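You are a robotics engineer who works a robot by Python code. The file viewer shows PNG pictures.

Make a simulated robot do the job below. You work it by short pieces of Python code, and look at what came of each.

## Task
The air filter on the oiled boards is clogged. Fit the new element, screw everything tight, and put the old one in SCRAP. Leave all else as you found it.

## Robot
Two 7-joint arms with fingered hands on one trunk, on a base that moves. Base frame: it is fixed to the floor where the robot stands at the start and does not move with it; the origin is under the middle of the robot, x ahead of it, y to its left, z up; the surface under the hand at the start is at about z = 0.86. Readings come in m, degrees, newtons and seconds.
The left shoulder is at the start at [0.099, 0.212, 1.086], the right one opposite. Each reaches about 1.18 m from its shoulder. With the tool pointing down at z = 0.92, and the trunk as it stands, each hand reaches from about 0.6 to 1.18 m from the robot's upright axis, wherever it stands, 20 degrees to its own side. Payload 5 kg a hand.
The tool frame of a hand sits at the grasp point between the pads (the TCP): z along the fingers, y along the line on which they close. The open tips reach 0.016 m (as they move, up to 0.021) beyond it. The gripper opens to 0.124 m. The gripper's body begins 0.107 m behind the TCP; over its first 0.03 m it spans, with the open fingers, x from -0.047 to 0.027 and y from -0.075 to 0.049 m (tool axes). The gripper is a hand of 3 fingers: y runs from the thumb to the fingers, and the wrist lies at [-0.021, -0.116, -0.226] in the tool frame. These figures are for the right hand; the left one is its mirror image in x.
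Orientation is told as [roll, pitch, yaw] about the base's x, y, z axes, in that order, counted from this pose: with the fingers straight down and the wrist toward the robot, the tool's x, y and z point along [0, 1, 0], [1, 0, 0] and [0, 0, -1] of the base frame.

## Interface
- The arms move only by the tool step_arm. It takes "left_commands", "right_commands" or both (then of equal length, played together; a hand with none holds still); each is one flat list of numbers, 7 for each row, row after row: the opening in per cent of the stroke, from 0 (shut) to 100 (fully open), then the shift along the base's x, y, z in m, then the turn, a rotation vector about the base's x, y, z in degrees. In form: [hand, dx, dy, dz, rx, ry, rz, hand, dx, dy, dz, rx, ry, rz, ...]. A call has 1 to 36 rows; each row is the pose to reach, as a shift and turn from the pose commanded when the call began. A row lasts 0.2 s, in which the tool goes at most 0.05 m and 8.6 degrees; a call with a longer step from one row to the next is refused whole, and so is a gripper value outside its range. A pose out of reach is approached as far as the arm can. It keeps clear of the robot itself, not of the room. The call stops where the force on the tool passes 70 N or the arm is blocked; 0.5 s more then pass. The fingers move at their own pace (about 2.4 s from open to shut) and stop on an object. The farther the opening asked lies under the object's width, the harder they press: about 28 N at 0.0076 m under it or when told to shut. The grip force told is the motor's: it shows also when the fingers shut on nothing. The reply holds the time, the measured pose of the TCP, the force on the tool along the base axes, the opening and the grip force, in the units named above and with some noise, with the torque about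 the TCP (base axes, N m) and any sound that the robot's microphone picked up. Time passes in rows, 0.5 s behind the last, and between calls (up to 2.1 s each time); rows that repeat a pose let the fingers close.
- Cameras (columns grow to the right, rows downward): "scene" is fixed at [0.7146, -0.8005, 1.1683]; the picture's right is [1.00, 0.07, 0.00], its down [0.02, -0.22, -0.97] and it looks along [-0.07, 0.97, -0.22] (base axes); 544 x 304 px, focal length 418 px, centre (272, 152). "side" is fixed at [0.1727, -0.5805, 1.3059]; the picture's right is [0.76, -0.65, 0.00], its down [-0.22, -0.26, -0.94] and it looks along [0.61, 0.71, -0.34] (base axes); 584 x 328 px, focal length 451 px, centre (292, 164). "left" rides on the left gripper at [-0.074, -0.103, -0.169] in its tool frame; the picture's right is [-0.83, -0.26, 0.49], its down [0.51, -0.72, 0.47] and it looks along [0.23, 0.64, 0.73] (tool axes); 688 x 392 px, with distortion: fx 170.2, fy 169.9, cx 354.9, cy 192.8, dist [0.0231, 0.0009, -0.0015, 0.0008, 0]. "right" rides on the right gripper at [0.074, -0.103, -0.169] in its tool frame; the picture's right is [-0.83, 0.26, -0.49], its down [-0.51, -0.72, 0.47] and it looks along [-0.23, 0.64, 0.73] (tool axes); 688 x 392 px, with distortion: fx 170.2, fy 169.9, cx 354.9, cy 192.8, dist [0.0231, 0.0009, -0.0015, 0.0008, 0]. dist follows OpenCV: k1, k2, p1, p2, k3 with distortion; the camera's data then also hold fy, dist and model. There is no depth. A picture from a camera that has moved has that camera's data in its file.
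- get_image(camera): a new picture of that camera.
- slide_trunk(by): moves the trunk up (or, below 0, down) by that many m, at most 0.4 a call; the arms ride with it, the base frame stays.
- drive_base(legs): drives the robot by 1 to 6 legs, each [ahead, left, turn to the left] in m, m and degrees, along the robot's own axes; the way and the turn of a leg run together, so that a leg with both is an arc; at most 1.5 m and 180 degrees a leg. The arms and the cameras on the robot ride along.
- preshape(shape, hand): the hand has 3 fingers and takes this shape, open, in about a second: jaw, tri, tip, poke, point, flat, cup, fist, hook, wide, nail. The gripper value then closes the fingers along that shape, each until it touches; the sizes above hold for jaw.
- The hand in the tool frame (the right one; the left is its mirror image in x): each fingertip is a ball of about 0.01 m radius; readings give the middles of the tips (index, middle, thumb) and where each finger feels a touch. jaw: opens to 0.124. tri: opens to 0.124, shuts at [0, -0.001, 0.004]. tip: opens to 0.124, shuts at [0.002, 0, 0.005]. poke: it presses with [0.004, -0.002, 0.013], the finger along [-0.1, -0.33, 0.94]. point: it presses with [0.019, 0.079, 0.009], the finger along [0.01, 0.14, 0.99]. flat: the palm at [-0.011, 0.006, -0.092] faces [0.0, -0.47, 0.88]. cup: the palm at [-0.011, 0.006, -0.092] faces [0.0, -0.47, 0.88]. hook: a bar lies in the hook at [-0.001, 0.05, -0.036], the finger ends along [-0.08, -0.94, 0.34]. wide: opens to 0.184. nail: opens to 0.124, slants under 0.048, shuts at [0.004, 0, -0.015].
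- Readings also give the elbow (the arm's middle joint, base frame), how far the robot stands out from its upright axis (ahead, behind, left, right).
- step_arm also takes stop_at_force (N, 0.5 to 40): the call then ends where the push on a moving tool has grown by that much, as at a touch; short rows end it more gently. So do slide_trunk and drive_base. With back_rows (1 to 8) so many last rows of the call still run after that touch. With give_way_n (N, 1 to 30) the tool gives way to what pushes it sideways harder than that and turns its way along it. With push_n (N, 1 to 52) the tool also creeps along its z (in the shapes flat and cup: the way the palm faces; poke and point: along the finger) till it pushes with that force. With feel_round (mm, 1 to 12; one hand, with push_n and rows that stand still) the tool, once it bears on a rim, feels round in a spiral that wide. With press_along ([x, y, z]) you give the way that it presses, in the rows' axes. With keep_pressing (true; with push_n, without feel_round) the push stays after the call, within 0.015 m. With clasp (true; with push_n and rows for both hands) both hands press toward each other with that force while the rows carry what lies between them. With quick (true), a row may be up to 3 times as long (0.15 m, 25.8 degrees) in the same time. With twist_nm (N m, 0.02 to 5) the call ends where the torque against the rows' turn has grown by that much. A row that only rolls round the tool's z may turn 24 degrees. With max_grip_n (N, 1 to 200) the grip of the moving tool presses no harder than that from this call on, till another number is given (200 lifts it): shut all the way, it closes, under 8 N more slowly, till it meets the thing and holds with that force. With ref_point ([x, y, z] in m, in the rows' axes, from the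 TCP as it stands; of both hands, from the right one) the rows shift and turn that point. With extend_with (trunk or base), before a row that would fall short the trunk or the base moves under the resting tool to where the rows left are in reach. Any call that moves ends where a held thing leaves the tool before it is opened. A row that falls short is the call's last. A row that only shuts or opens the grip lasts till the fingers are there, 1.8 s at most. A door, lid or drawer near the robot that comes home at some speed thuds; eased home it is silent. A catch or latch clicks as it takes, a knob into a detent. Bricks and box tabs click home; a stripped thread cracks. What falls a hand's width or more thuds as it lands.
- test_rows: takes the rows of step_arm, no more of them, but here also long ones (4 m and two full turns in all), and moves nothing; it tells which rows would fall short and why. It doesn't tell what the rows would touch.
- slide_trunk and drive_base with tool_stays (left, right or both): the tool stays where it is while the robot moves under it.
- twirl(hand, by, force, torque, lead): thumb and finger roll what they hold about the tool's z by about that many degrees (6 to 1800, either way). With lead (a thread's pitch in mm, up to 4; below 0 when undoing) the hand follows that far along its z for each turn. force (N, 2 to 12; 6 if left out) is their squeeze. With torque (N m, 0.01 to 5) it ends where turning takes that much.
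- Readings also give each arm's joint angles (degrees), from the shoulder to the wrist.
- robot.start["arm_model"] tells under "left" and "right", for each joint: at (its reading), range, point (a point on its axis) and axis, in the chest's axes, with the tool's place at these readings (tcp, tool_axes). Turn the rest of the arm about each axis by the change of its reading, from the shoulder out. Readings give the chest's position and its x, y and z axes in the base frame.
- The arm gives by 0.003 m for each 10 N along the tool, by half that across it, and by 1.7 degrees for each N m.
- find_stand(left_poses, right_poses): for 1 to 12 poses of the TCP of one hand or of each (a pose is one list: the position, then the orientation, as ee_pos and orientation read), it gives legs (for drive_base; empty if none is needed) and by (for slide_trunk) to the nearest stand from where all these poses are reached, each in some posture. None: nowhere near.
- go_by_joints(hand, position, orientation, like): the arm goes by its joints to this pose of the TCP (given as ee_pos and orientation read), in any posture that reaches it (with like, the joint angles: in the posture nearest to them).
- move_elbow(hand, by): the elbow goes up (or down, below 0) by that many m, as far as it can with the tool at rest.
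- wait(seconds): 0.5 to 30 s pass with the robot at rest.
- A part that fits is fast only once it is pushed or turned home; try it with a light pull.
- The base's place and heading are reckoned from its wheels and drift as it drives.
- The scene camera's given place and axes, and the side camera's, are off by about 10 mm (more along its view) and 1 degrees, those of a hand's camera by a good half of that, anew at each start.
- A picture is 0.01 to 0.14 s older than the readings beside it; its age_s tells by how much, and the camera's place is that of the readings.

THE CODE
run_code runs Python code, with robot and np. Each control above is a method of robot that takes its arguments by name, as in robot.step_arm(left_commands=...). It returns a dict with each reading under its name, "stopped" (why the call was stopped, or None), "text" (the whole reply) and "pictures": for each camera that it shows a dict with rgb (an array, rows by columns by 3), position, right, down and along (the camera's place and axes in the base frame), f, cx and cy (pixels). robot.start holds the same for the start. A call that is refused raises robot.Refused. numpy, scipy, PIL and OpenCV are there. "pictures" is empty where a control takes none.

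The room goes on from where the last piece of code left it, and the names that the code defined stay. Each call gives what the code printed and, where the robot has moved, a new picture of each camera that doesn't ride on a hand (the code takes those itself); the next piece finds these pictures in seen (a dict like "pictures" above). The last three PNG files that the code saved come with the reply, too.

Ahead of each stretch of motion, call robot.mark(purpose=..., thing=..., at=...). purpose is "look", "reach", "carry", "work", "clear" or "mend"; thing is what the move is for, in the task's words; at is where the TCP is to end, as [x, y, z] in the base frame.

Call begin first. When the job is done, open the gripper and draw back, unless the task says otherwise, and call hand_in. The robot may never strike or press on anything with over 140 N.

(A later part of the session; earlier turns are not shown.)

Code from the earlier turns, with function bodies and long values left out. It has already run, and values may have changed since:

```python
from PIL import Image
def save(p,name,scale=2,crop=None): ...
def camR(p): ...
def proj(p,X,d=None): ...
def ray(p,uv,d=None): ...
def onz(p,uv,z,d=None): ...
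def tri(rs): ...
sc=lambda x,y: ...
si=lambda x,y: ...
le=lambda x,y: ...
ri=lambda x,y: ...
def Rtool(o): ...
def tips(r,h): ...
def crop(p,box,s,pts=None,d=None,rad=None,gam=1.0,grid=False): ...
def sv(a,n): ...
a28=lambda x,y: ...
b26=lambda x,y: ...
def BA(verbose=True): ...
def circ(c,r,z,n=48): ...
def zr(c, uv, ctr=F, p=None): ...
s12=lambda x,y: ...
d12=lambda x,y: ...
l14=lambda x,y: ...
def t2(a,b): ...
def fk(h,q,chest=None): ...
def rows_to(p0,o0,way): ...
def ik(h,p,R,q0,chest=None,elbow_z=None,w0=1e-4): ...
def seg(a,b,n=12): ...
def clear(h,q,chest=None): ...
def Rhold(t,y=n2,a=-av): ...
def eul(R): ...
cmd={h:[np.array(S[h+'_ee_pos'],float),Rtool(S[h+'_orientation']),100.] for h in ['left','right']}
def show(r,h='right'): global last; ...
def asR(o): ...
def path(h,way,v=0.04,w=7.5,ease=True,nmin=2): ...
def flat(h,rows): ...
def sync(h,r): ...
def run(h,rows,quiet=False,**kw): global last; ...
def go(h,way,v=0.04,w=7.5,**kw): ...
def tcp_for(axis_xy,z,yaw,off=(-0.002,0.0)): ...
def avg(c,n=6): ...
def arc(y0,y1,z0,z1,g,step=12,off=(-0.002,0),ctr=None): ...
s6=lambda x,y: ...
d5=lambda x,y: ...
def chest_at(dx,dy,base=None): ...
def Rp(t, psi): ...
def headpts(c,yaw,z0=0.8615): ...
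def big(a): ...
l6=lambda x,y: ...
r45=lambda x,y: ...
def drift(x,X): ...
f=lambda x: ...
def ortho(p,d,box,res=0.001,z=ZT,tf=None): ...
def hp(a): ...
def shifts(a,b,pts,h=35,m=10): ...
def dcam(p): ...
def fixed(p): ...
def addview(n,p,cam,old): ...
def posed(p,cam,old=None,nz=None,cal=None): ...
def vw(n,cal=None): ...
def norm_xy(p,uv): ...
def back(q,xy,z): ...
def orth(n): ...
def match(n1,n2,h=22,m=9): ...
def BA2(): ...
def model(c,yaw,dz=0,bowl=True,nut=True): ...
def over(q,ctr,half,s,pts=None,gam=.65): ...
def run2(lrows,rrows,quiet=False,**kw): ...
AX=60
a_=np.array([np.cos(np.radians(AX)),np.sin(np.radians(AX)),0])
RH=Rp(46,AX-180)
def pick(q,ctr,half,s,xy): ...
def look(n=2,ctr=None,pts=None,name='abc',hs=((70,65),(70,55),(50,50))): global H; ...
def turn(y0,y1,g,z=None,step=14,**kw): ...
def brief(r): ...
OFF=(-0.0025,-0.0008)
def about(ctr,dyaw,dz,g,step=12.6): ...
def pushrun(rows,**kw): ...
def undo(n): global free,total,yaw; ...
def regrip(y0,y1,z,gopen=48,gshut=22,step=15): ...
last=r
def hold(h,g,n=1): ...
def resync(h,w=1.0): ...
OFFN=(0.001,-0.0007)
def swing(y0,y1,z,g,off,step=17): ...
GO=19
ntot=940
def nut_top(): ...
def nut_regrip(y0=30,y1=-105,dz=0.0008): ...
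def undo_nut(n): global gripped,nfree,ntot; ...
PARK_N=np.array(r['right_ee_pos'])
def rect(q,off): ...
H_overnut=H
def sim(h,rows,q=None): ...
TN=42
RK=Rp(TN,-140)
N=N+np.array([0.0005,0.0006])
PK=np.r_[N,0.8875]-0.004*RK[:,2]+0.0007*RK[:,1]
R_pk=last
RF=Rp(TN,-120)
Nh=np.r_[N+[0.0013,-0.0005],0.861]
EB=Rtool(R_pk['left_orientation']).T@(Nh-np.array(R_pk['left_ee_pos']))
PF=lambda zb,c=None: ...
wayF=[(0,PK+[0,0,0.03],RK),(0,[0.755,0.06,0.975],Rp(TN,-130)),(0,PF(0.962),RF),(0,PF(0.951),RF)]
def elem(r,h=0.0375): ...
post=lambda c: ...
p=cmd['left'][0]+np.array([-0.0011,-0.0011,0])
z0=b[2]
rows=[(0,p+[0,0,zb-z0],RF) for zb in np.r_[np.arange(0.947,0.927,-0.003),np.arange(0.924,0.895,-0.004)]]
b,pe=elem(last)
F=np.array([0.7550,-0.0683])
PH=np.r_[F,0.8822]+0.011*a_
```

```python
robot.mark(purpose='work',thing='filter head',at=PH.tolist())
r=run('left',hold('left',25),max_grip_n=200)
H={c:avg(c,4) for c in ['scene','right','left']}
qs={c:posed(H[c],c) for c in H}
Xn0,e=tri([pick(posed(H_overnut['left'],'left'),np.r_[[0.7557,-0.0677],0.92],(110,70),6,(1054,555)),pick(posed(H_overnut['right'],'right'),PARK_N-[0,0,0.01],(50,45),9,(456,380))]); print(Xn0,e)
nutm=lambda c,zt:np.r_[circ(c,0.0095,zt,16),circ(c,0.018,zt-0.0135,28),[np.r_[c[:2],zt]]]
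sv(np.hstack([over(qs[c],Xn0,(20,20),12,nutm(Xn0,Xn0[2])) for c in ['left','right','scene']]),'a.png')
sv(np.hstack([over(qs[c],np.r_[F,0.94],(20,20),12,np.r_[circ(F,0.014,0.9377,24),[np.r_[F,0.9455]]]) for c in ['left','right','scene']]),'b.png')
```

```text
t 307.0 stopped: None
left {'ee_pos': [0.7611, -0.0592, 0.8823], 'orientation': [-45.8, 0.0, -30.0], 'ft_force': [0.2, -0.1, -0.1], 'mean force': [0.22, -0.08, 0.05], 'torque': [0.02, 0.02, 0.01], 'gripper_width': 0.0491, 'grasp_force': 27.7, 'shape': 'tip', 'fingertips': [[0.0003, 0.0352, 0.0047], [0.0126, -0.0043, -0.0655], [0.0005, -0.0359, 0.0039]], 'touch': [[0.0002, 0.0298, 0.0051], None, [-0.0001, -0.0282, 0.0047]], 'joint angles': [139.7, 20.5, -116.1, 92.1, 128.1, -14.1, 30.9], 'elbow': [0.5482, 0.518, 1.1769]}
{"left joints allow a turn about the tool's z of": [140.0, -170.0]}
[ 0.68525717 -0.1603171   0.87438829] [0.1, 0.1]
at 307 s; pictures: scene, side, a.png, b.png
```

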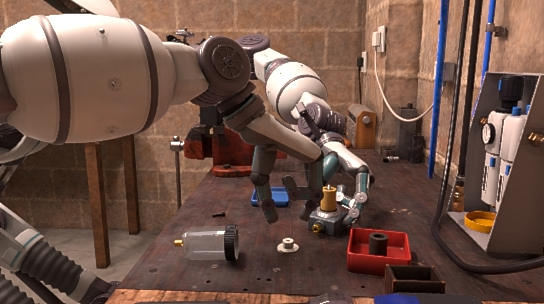

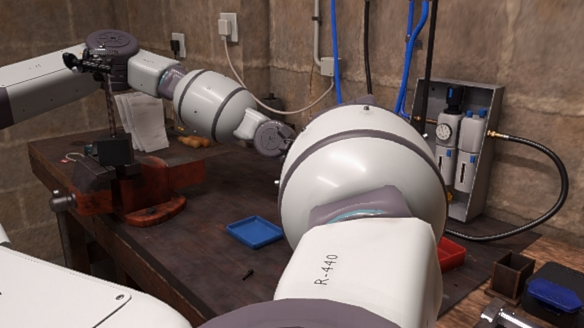

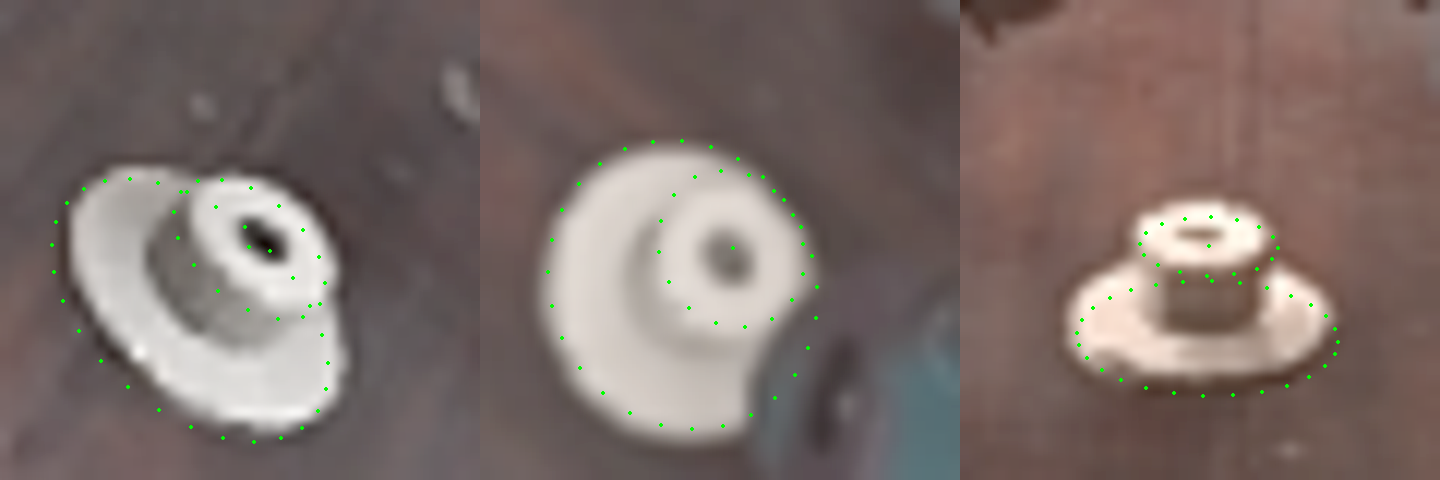

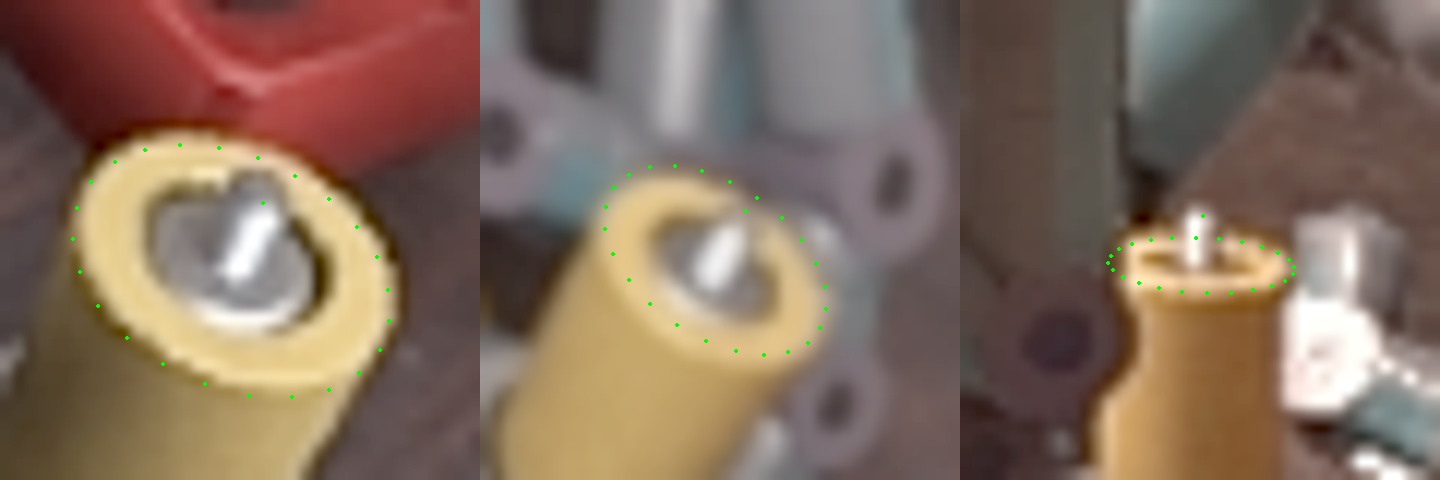

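```python
def onpl(r,z): Cc,v=r; return Cc+v*(z-Cc[2])/v[2]
rr=pick(qs['right'],Xn0,(20,20),12,(247,258)); rl=pick(qs['left'],Xn0,(20,20),12,(263,241)); rs_=pick(qs['scene'],Xn0,(20,20),12,(241,234))
print(tri([rr,rl,rs_]),onpl(rr,0.8771),onpl(rl,0.8771))
NUTP=onpl(rr,0.8771)
print('stud',tri([pick(qs['left'],np.r_[F,0.94],(20,20),12,(258,195)),pick(qs['right'],np.r_[F,0.94],(20,20),12,(255,218)),pick(qs['scene'],np.r_[F,0.94],(20,20),12,(238,213))]))
resync('right'); YP=15; RP=Rtool([0,0,YP]); PNp=tcp_for(NUTP[:2],0.8800,YP,OFFN)
robot.mark(purpose='reach',thing='filter nut',at=PNp.tolist())
r=go('right',[(24,PNp+[0,0,0.015],RP),(21,PNp,RP)],v=0.01,quiet=True); brief(r)
look(n=2,ctr=NUTP,pts=np.r_[nutm(NUTP,0.8771),tips(last,'right')],hs=((45,45),(45,45),(40,40)))
```

```text
(array([ 0.68400659, -0.16061214,  0.8758351 ]), [1.0, 0.6, 0.4]) [ 0.68220836 -0.16020619  0.8771    ] [ 0.68469409 -0.1596299   0.8771    ]
stud (array([ 0.75465873, -0.06804061,  0.94533454]), [1.0, 1.1, 0.4])
t 308.5 None R [0.6827, -0.1597, 0.8786] [0.1, -0.2, 14.7] F [-0.3, 0.5, -0.4] T [0.01, 0.01, 0.01] w 0.0264 0.0 | L F [-0.4, 0.4, 0.5] T [-0.02, 0.01, 0.03] 0.0489 [0.5494, 0.5152, 1.1775]
at 309 s; pictures: scene, side, a.png, b.png, c.png
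```

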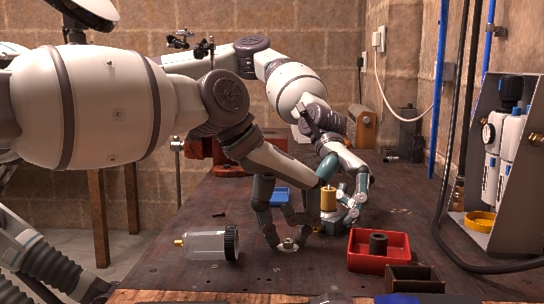

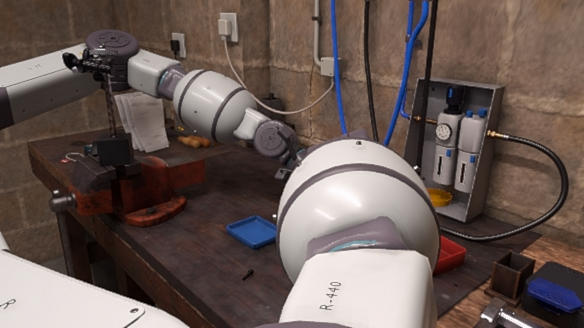

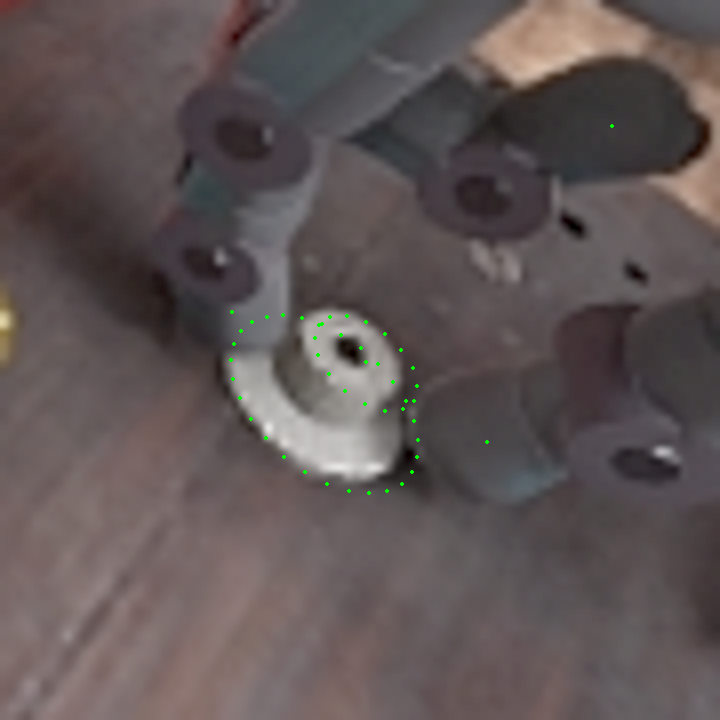

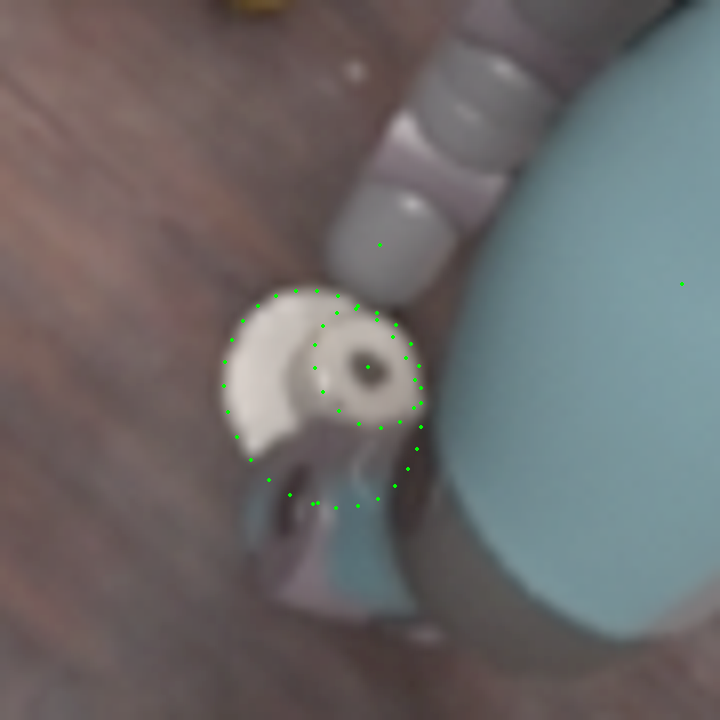

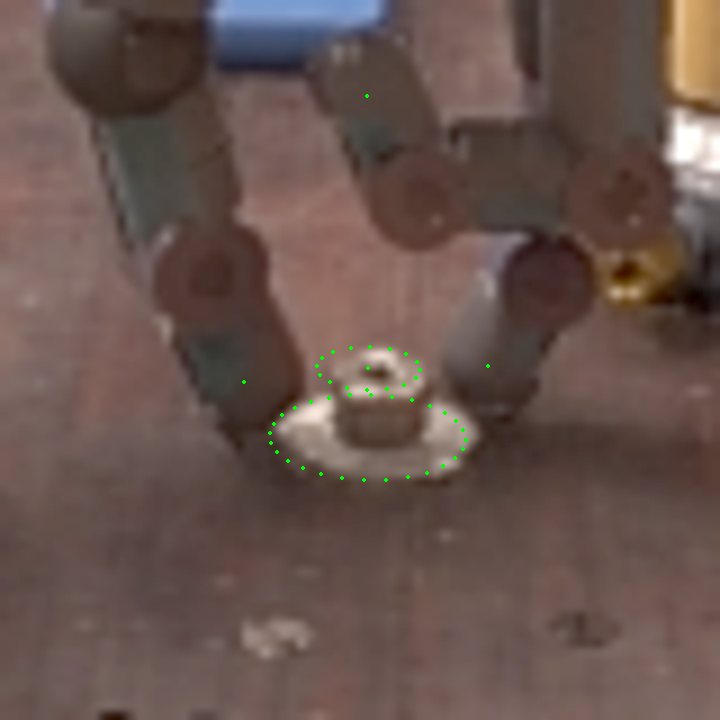

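```python
resync('right'); p=cmd['right'][0]+RP@[-0.0014,0.0008,-0.0008]
r=run('right',[(20,p,RP),(0,p,RP)],max_grip_n=10); R_np=last
H={c:avg(c,2) for c in ['scene','right','left']}; H_np=H
qs={c:posed(H[c],c) for c in H}
sv(np.hstack([over(qs[c],NUTP,(22,22),11,nutm(NUTP,0.8771)) for c in ['left','right','scene']]),'a.png')
tc=[t for t in r['right_touch'] if t]; NB=np.r_[np.mean(tc,0)[:2],r['right_ee_pos'][2]-0.8605]; print('nut bottom in tool',NB)
STUD=np.array([0.7547,-0.0681]); YS=28; RS=Rtool([0,0,YS])
PS=lambda zb:np.r_[STUD,zb]-RS@NB
robot.mark(purpose='carry',thing='filter nut',at=PS(0.941).tolist())
resync('right',0.5); p=cmd['right'][0].copy()
r=go('right',[(0,p+[0,0,0.025],RP),(0,[0.712,-0.122,0.965],Rtool([0,0,21])),(0,PS(0.96)+[-0.003,-0.004,0],RS),(0,PS(0.9495),RS)],v=0.018)
def nutpts(r):
    b=np.array(r['right_ee_pos'])+Rtool(r['right_orientation'])@NB; return b,nutm(b,b[2]+0.0166)
b,pn=nutpts(last); print(b)
look(n=4,ctr=np.r_[STUD,0.95],pts=np.r_[pn,circ(STUD,0.014,0.9377,24),[np.r_[STUD,0.9453]]],hs=((45,50),(45,45),(30,30)),name='bcd')
sv(np.hstack([over(posed(H['right'],'right'),np.r_[STUD,0.95],(35,35),10,np.r_[pn,circ(STUD,0.014,0.9377,24)]),over(posed(H['scene'],'scene'),np.r_[STUD,0.95],(25,25),14,np.r_[pn,circ(STUD,0.014,0.9377,24),[np.r_[STUD,0.9453]]])]),'c.png')
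sv(over(posed(H['left'],'left'),np.r_[STUD,0.95],(40,45),12,np.r_[pn,circ(STUD,0.014,0.9377,24),[np.r_[STUD,0.9453]]]),'b.png')
sv(np.hstack([over(qs[c],NUTP,(22,22),11,nutm(NUTP,0.8771)) for c in ['left','right','scene']]),'a.png')
```

```text
t 309.8 stopped: None
right {'ee_pos': [0.6831, -0.1611, 0.8806], 'orientation': [0.1, -0.2, 14.8], 'ft_force': [0.8, -0.4, -0.3], 'torque': [0.0, -0.01, 0.01], 'gripper_width': 0.0156, 'grasp_force': 10.0, 'shape': 'tip', 'fingertips': [[0.0023, 0.0166, 0.0047], [-0.0127, -0.0046, -0.0605], [-0.0001, -0.0164, 0.0022]], 'touch': [[0.0012, 0.0103, 0.005], None, [0.0005, -0.0078, 0.0033]], 'joint angles': [144.7, 76.4, -107.9, 122.6, -108.1, 56.5, -142.4], 'elbow': [0.2421, -0.5024, 1.1202]}
{"right joints allow a turn about the tool's z of": [330.0, -20.0]}
nut bottom in tool [0.00085 0.00125 0.0201 ]
t 312.7 stopped: None
right {'ee_pos': [0.754, -0.0682, 0.971], 'orientation': [0.2, -0.6, 27.9], 'ft_force': [0.1, -0.7, -0.4], 'torque': [0.01, 0.02, -0.01], 'gripper_width': 0.0146, 'grasp_force': 10.1, 'shape': 'tip', 'fingertips': [[0.0023, 0.0166, 0.0047], [-0.0128, -0.0027, -0.071], [-0.0001, -0.0164, 0.0022]], 'touch': [[0.0014, 0.0101, 0.0048], None, [-0.0003, -0.0078, 0.0049]], 'joint angles': [148.7, 61.8, -103.6, 111.2, -92.7, 57.0, -155.4], 'elbow': [0.3379, -0.4451, 1.1701]}
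{"right joints allow a turn about the tool's z of": [340.0, -10.0]}
[ 0.75486007 -0.06670344  0.95091728]
at 313 s; pictures: scene, side, c.png, b.png, a.png
```

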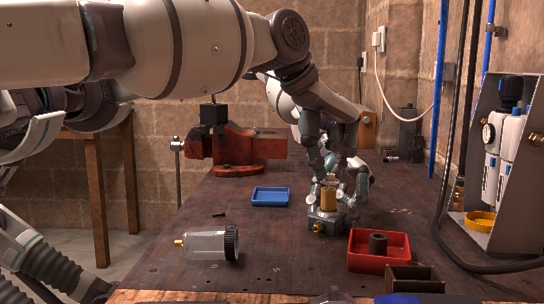

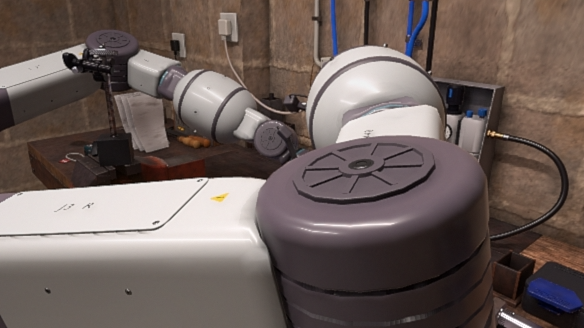

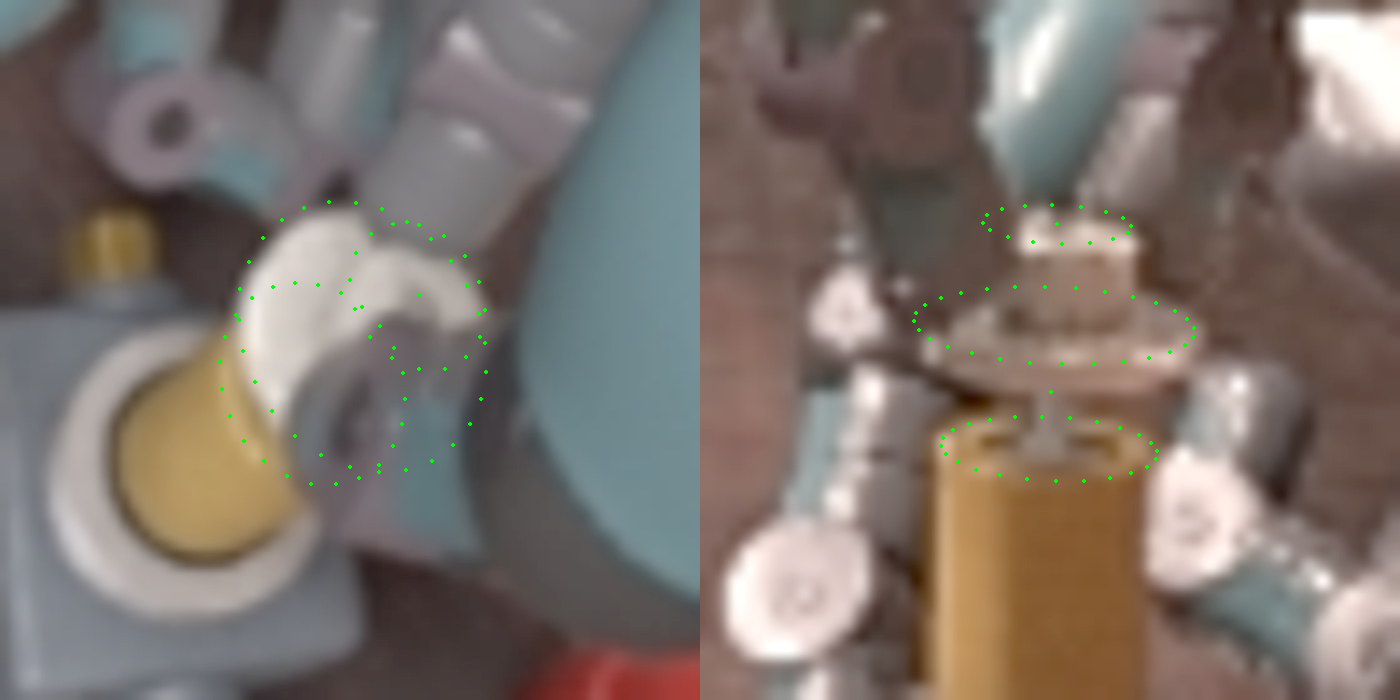

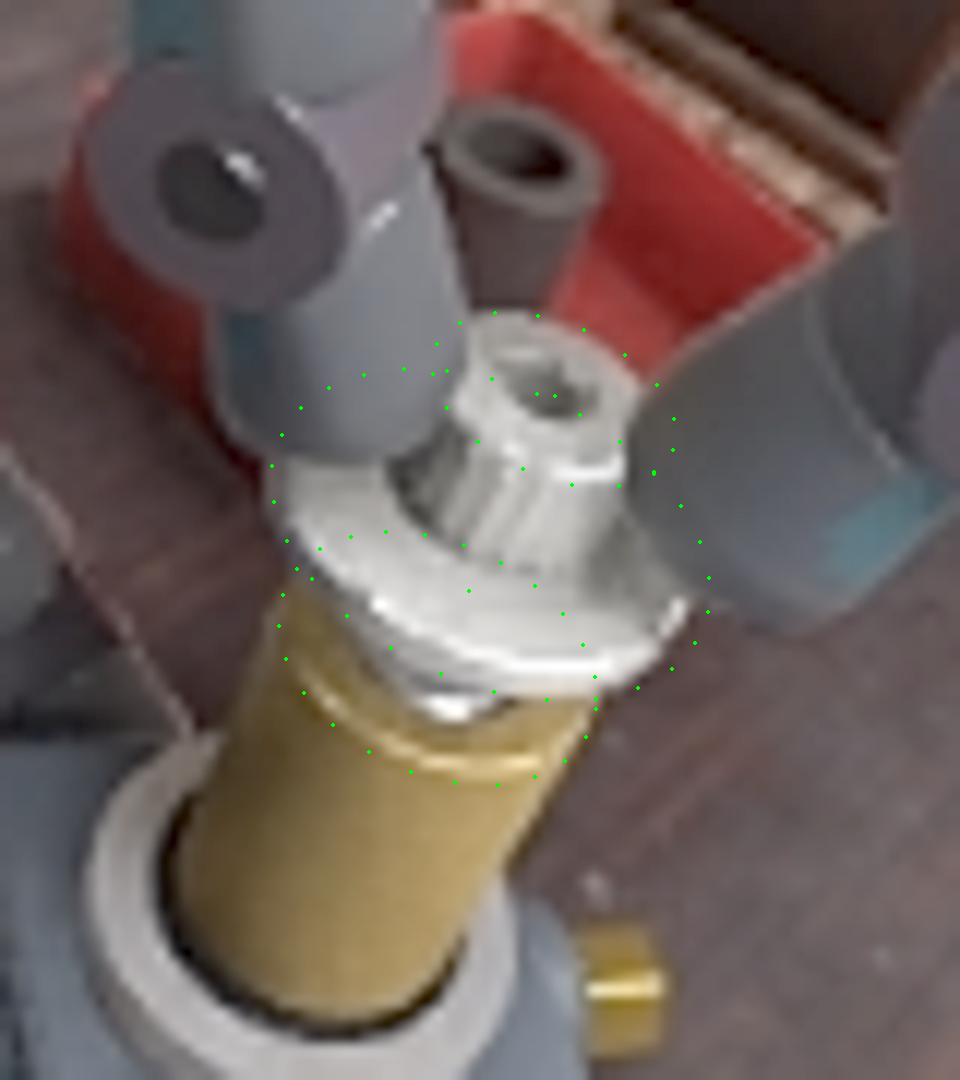

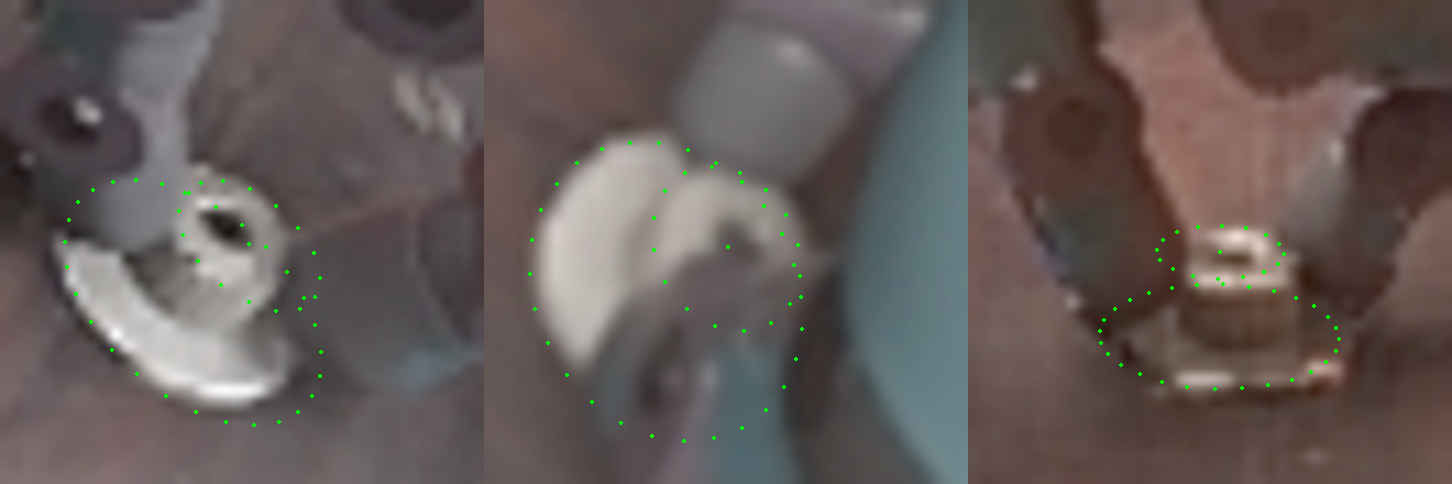

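```python
resync('right'); p=cmd['right'][0]+np.array([-0.0016,-0.0001,0]); R=Rtool([0,0.4,YS])@np.eye(3)
rows=[(0,p+[0,0,-dz],R) for dz in [0.0005,0.002,0.0035,0.005,0.0065,0.008,0.0095,0.011,0.0125]]
r=run('right',rows,stop_at_force=2.0)
def nutlook(z=0.946):
    global H
    H={c:avg(c,3) for c in ['scene','right','left']}
    sv(np.hstack([over(posed(H['right'],'right'),np.r_[STUD,z],(35,35),10),over(posed(H['scene'],'scene'),np.r_[STUD,z],(25,25),14)]),'c.png')
    sv(over(posed(H['left'],'left'),np.r_[STUD,z],(45,50),10),'b.png')
nutlook()
```

```text
t 314.9 stopped: stopped in row 9 (right hand): the force on the tool changed by as much as was asked; the commanded pose now lies on the row's line, as far along as the tool got
right {'ee_pos': [0.753, -0.0696, 0.9625], 'orientation': [-0.2, -0.1, 27.9], 'ft_force': [0.6, 1.2, 1.2], 'torque': [-0.02, -0.02, 0.04], 'gripper_width': 0.0145, 'grasp_force': 10.0, 'shape': 'tip', 'fingertips': [[0.0023, 0.0166, 0.0047], [-0.0128, -0.0027, -0.071], [-0.0001, -0.0164, 0.0022]], 'touch': [[0.0008, 0.0102, 0.0043], None, [0.0002, -0.0066, 0.0039]], 'joint angles': [148.1, 61.7, -103.7, 111.4, -93.3, 57.2, -155.3], 'elbow': [0.3405, -0.4491, 1.1693]}
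{"right joints allow a turn about the tool's z of": [340.0, -10.0], 'stopped in row 9 (right hand)': "the force on the tool changed by as much as was asked; the commanded pose now lies on the row's line, as far along as the tool got"}
at 315 s; pictures: scene, side, c.png, b.png
```

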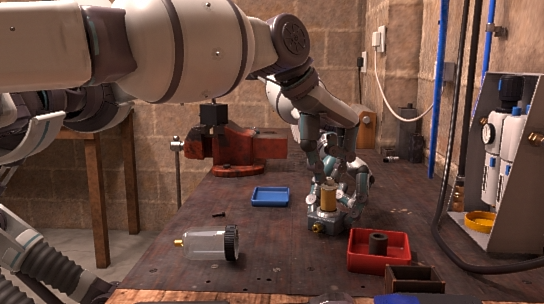

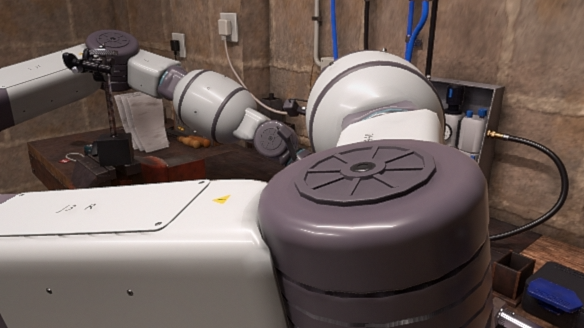

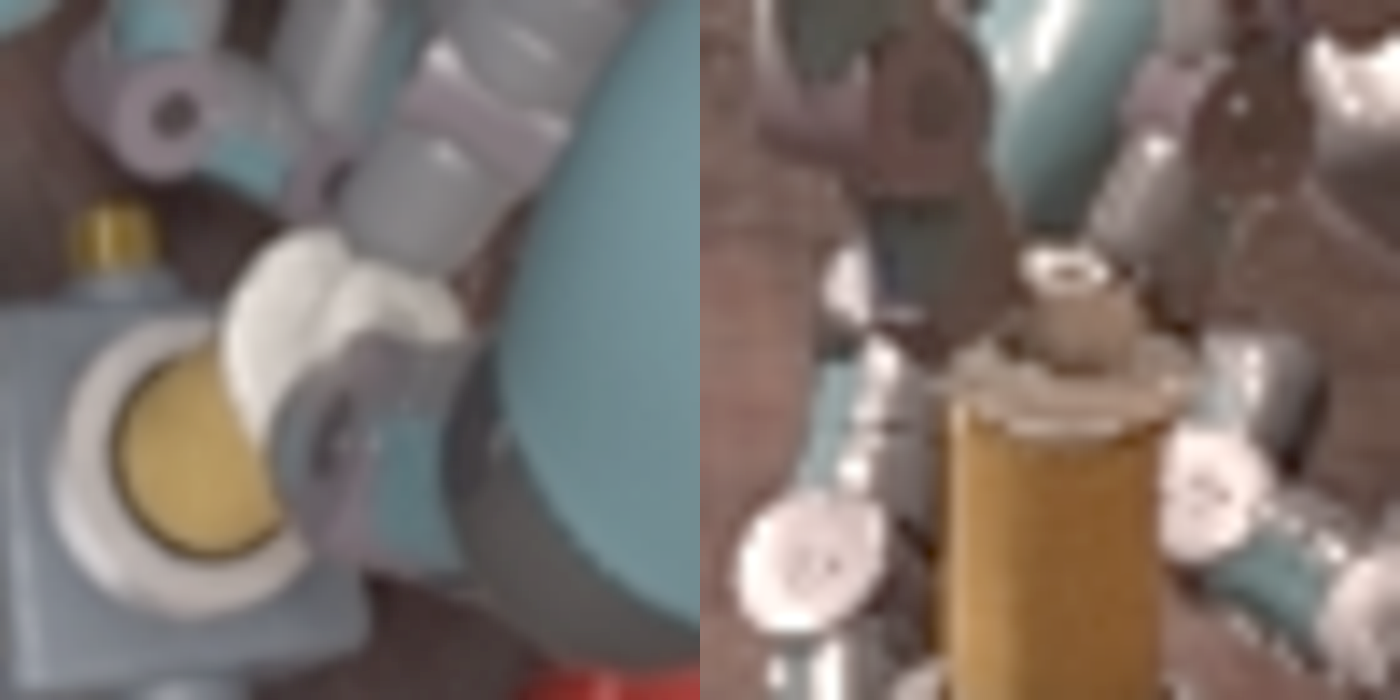

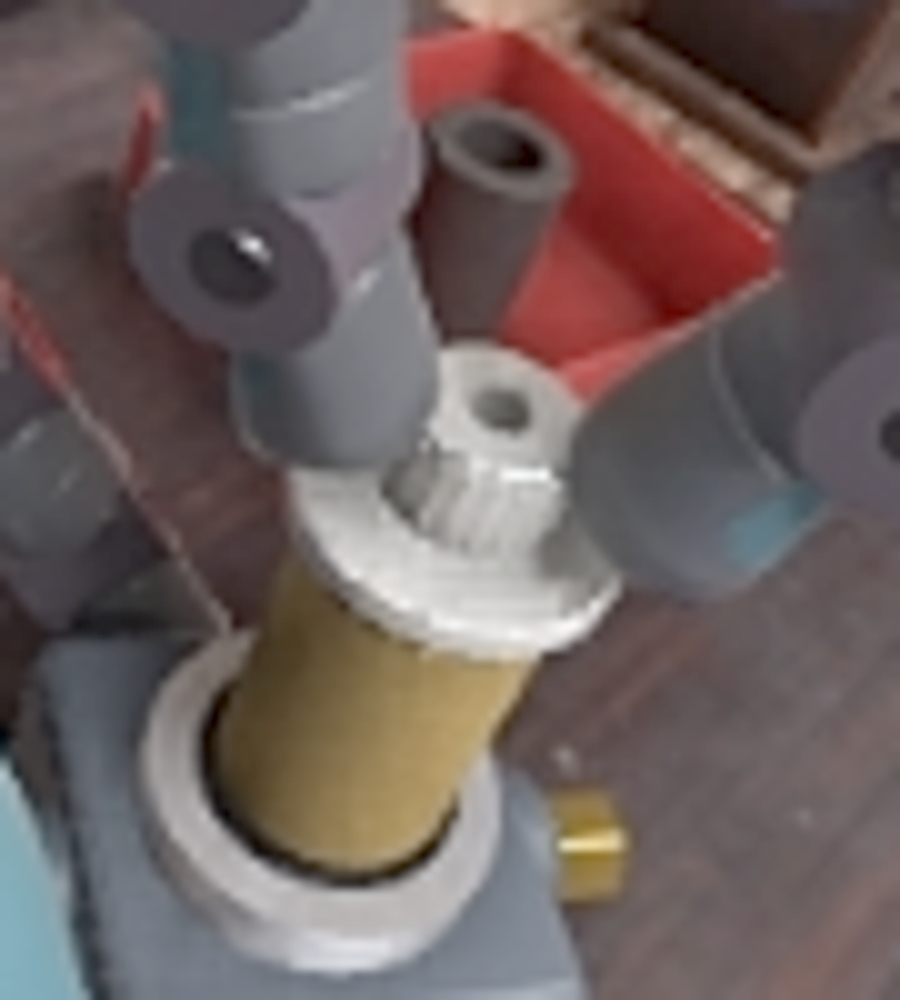

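```python
F=np.array([0.7546,-0.0682])
robot.mark(purpose='work',thing='filter nut',at=[F[0],F[1],0.957])
cmd['right'][1]=Rtool([0,0,28])
r=pushrun(about(F,-133,0,0,step=10),push_n=2.0); brief(r); print(r.get('right_touch'))
nutlook()
```

```text
t 318.4 None R [0.7549, -0.0672, 0.9619] [0.1, -0.1, -105.2] F [2.6, -1.4, 2.1] T [-0.01, -0.05, 0.0] w 0.0144 9.7 | L F [-2.7, 1.7, 0.8] T [-0.02, -0.08, -0.07] 0.0487 [0.5494, 0.5152, 1.178]
[[0.0016, 0.0104, 0.0052], None, [0.0008, -0.0065, 0.0038]]
at 318 s; pictures: scene, side, c.png, b.png
```

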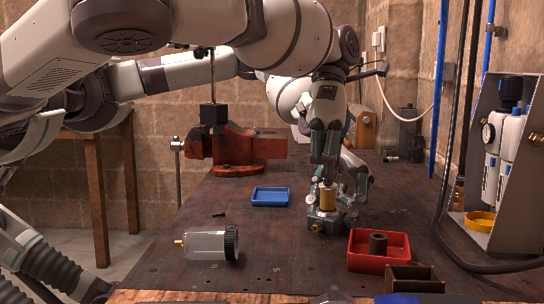

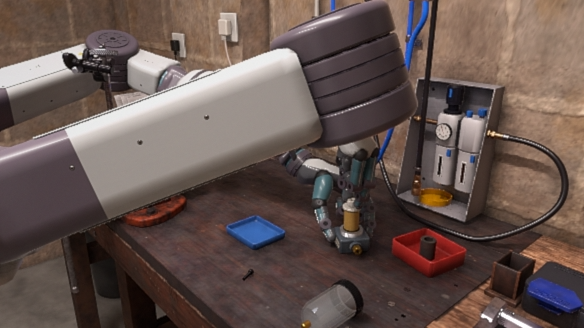

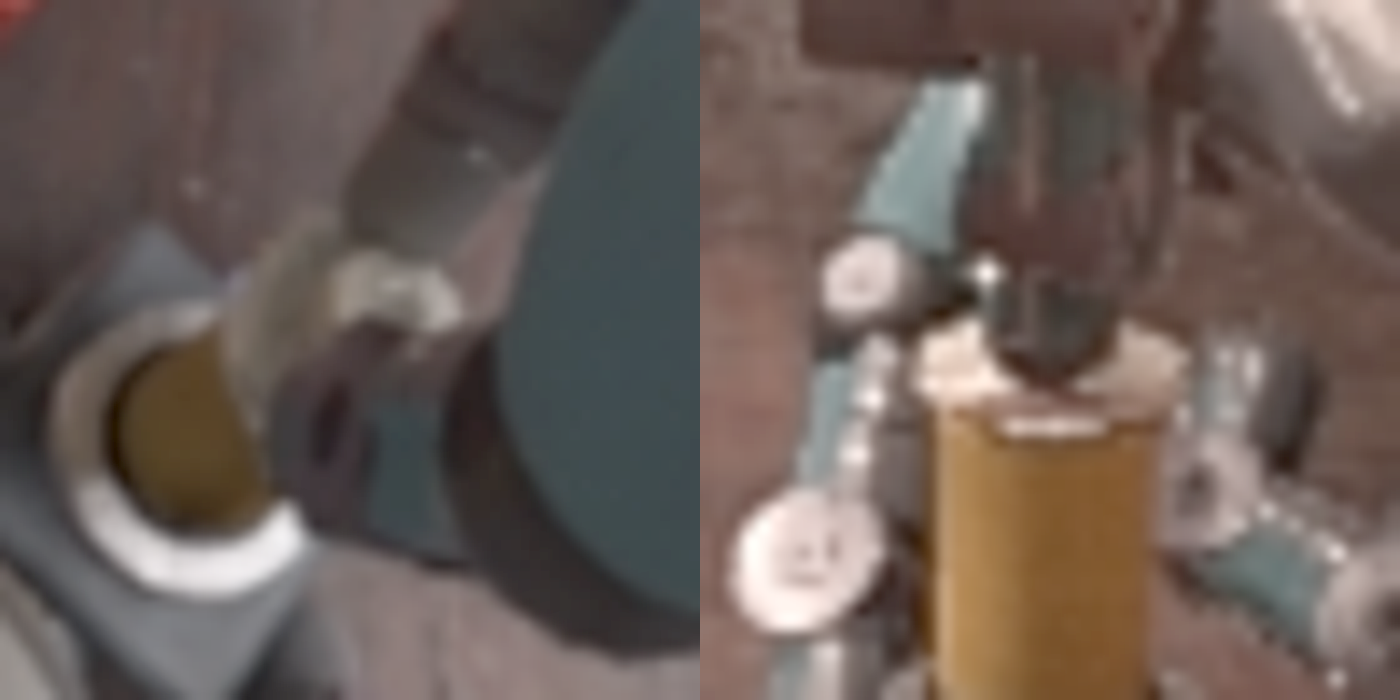

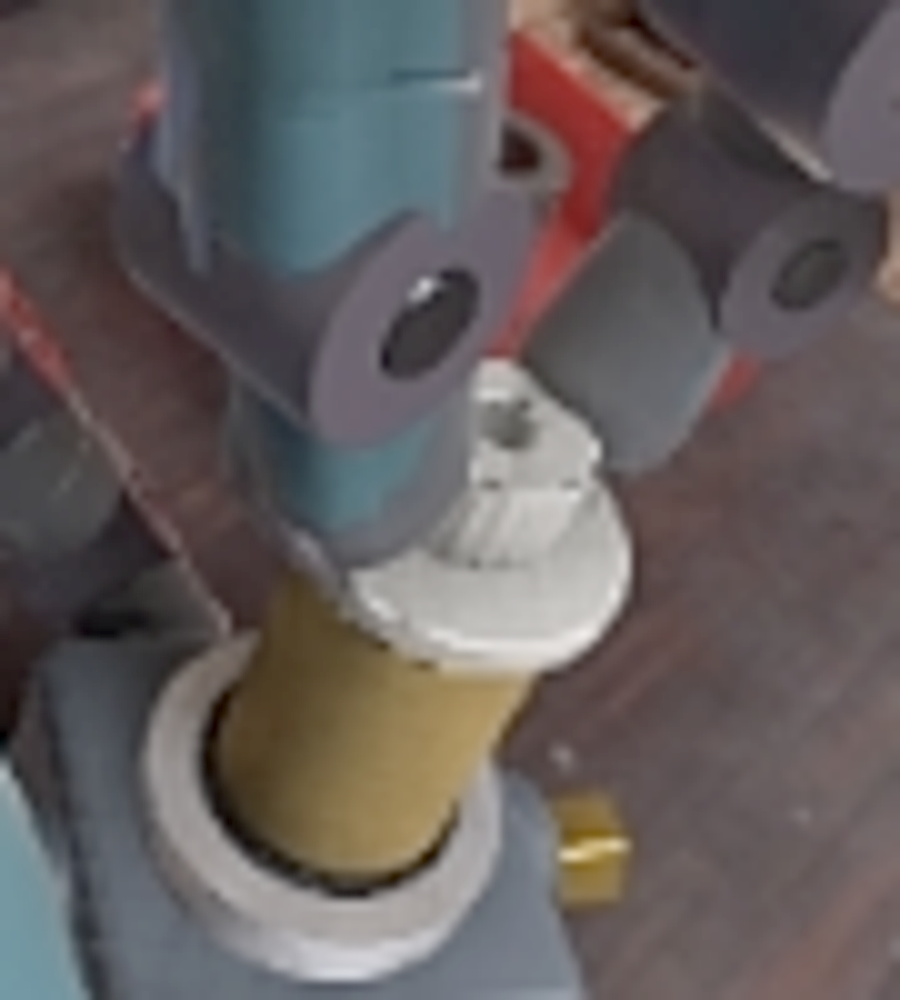

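```python
print(cmd['right'][0], eul(cmd['right'][1]), cmd['right'][2])
print(F,OFFN,OFF,GO,STUD,ntot)
```

```text
[ 0.7546673  -0.06607504  0.9619    ] [   0.    0. -105.] 0
[ 0.7546 -0.0682] (0.001, -0.0007) (-0.0025, -0.0008) 19 [ 0.7547 -0.0681] 1615
at 318 s; pictures: none, as the robot has not moved
```

```python
nutlook()
S=avg('scene',3); sv(np.array(Image.fromarray(S['rgb']).resize((544*3,304*3),Image.LANCZOS)),'a.png')
print(last['text'])
```

```text
clock: 318.4
left_ee_pos: [0.7605, -0.059, 0.8827]
left_orientation: [-45.8, -0.1, -30.1]
left_ft_force: [-2.7, 1.7, 0.8]
left_torque: [-0.02, -0.08, -0.07]
left_gripper_width: 0.0487
left_grasp_force: 28.4
left_shape: tip
left_fingertips: [[0.0, 0.0353, 0.0054], [0.0118, -0.0037, -0.0696], [0.0005, -0.0359, 0.0039]]
left_touch: [[-0.0003, 0.0291, 0.0047], -, [-0.0004, -0.0288, 0.0047]]
left_joint angles: [140.1, 20.6, -116.1, 92.4, 128.1, -14.1, 31.0]
left_elbow: [0.5494, 0.5152, 1.178]
right_ee_pos: [0.7549, -0.0672, 0.9619]
right_orientation: [0.1, -0.1, -105.2]
right_ft_force: [2.6, -1.4, 2.1]
right_torque: [-0.01, -0.05, 0.0]
right_gripper_width: 0.0144
right_grasp_force: 9.7
right_shape: tip
right_fingertips: [[0.0023, 0.0166, 0.0047], [-0.0128, -0.0027, -0.071], [0.001, -0.0144, 0.0031]]
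right_touch: [[0.0016, 0.0104, 0.0052], -, [0.0008, -0.0065, 0.0038]]
right_joint angles: [150.6, 34.4, -111.6, 94.3, -84.2, 116.4, -22.3]
right_elbow: [0.4808, -0.2883, 1.2422]
right joints allow a turn about the tool's z of: [210.0, -140.0]
trunk travel left (down, up): [-0.271, 0.293]
robot x, y, heading: [0.0011, 0.1643, 0.2]
stands out: [0.875, 0.298, 0.44, 0.547]
chest position: [0.0836, 0.1686, 1.0939]
chest axes: [[0.8054, -0.0001, -0.5928], [0.0003, 1.0, 0.0001], [0.5928, -0.0003, 0.8054]]
at 318 s; pictures: c.png, b.png, a.png
```

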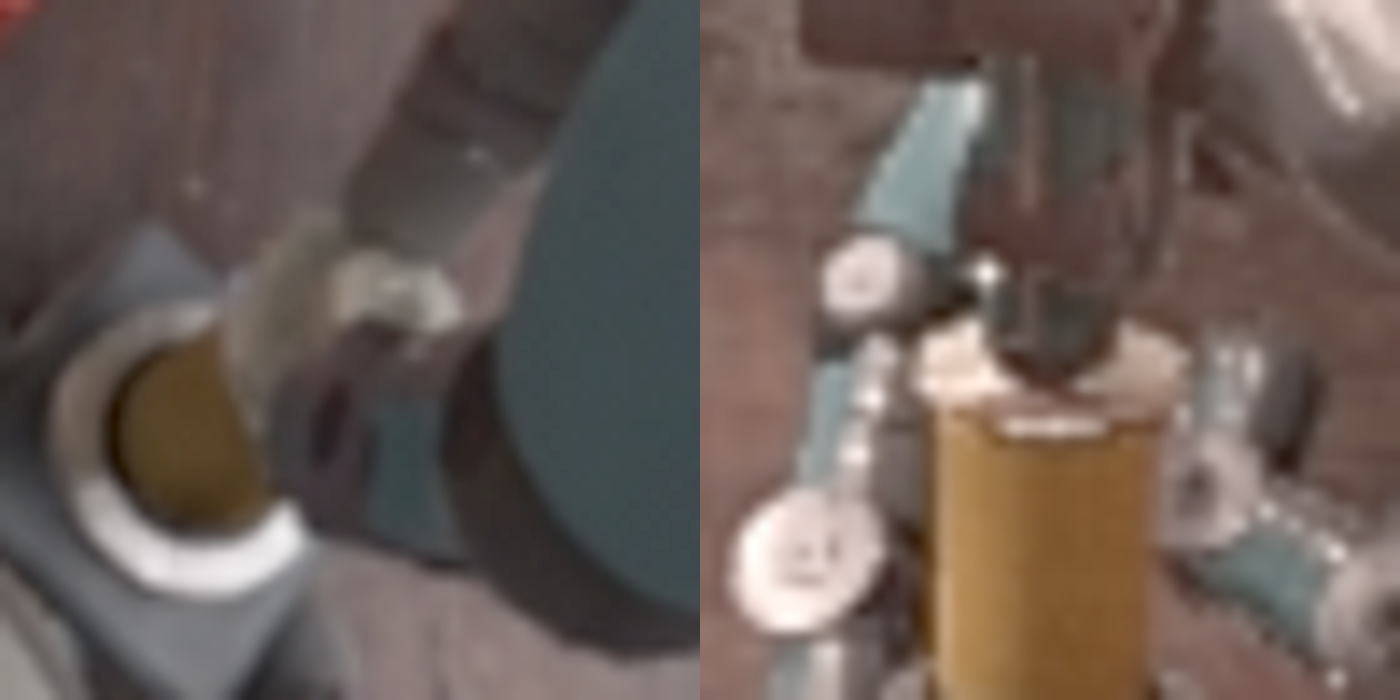

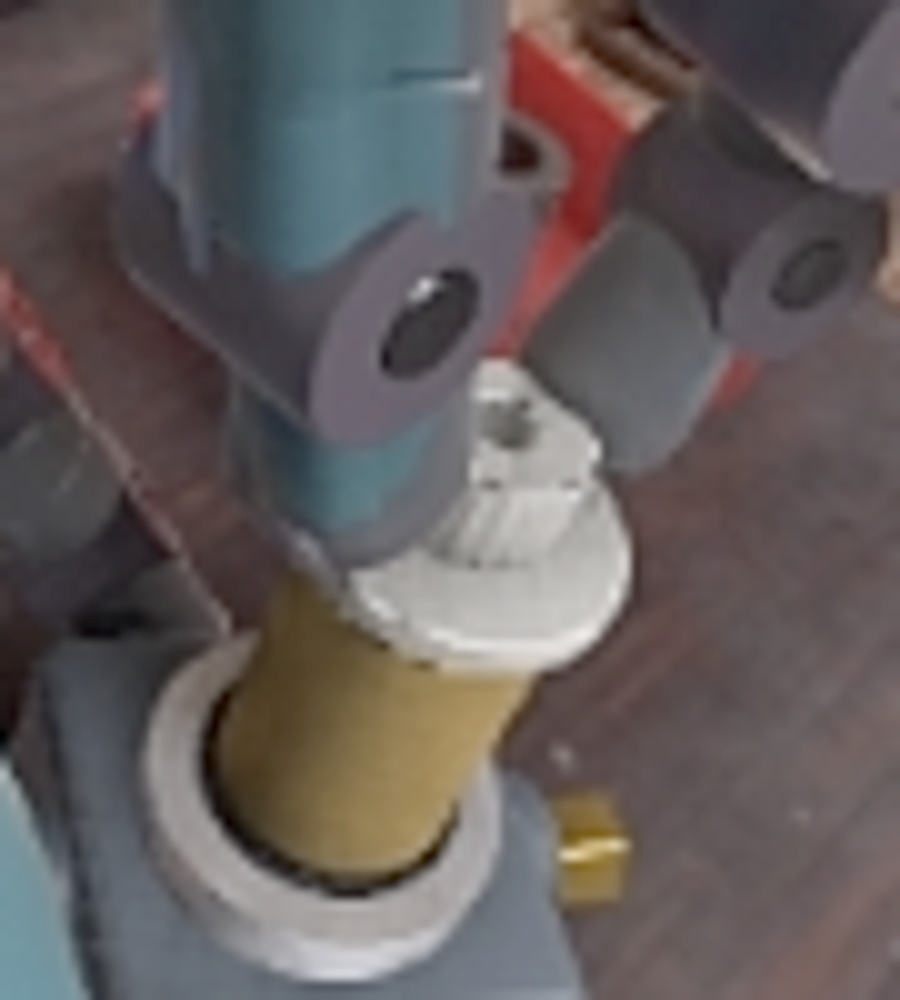

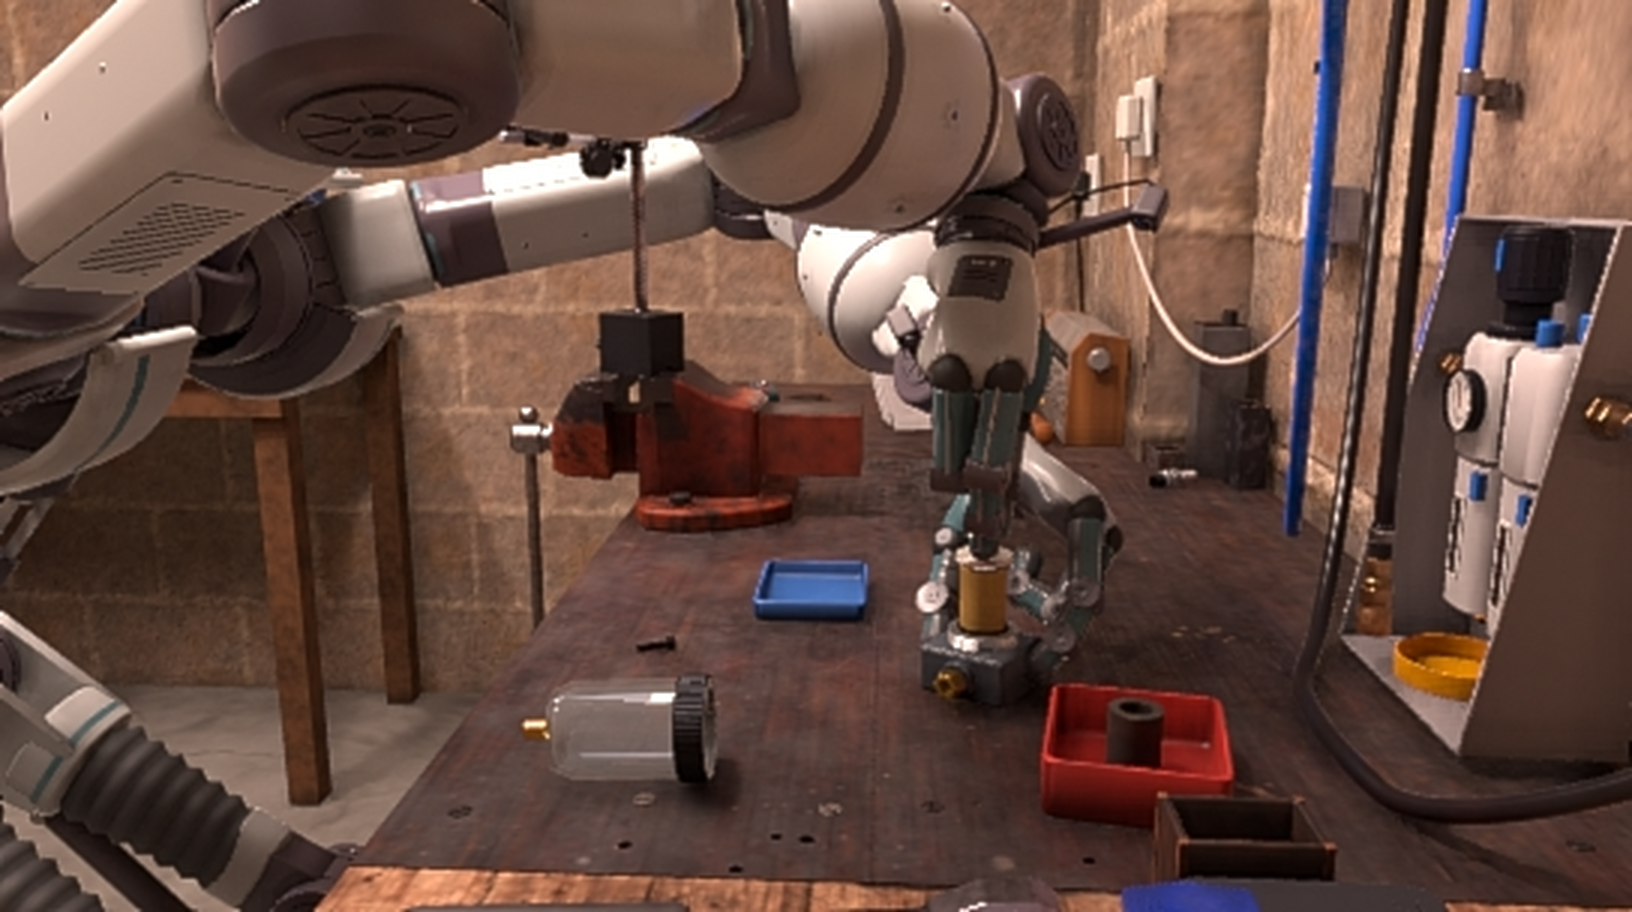

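```python
F=np.array([0.7553,-0.0689]); ntot=1370
robot.mark(purpose='work',thing='element nut: screw it down on the new element',at=[0.755,-0.068,0.957])
sync('right',last)
r=nut_regrip(-105,30,0.0018)
print(r['right_fingertips'])
def mid(r):
    t=r['right_touch']; R=Rtool(r['right_orientation'])
    t=[x for x in t if isinstance(x,(list,tuple,np.ndarray))]
    return np.array(r['right_ee_pos'])+R@np.mean(t,0)
print(mid(r))
nutlook()
```

```text
t 323.1 None R [0.7577, -0.0686, 0.9603] [-0.2, 0.1, 29.8] F [1.4, 1.2, 1.8] T [0.0, -0.04, -0.03] w 0.0115 9.4 | L F [0.4, 0.3, -0.8] T [0.03, 0.0, 0.01] 0.0487 [0.5515, 0.5181, 1.1739]
     [[0.0022, 0.0097, 0.0098], None, [-0.0005, -0.0119, 0.0038]] depth -0.0022
[[0.0028, 0.0139, 0.0055], [-0.0131, -0.0048, -0.0572], [-0.0008, -0.0208, 0.0039]]
[ 0.75632453 -0.06843557  0.953499  ]
at 323 s; pictures: scene, side, c.png, b.png
```

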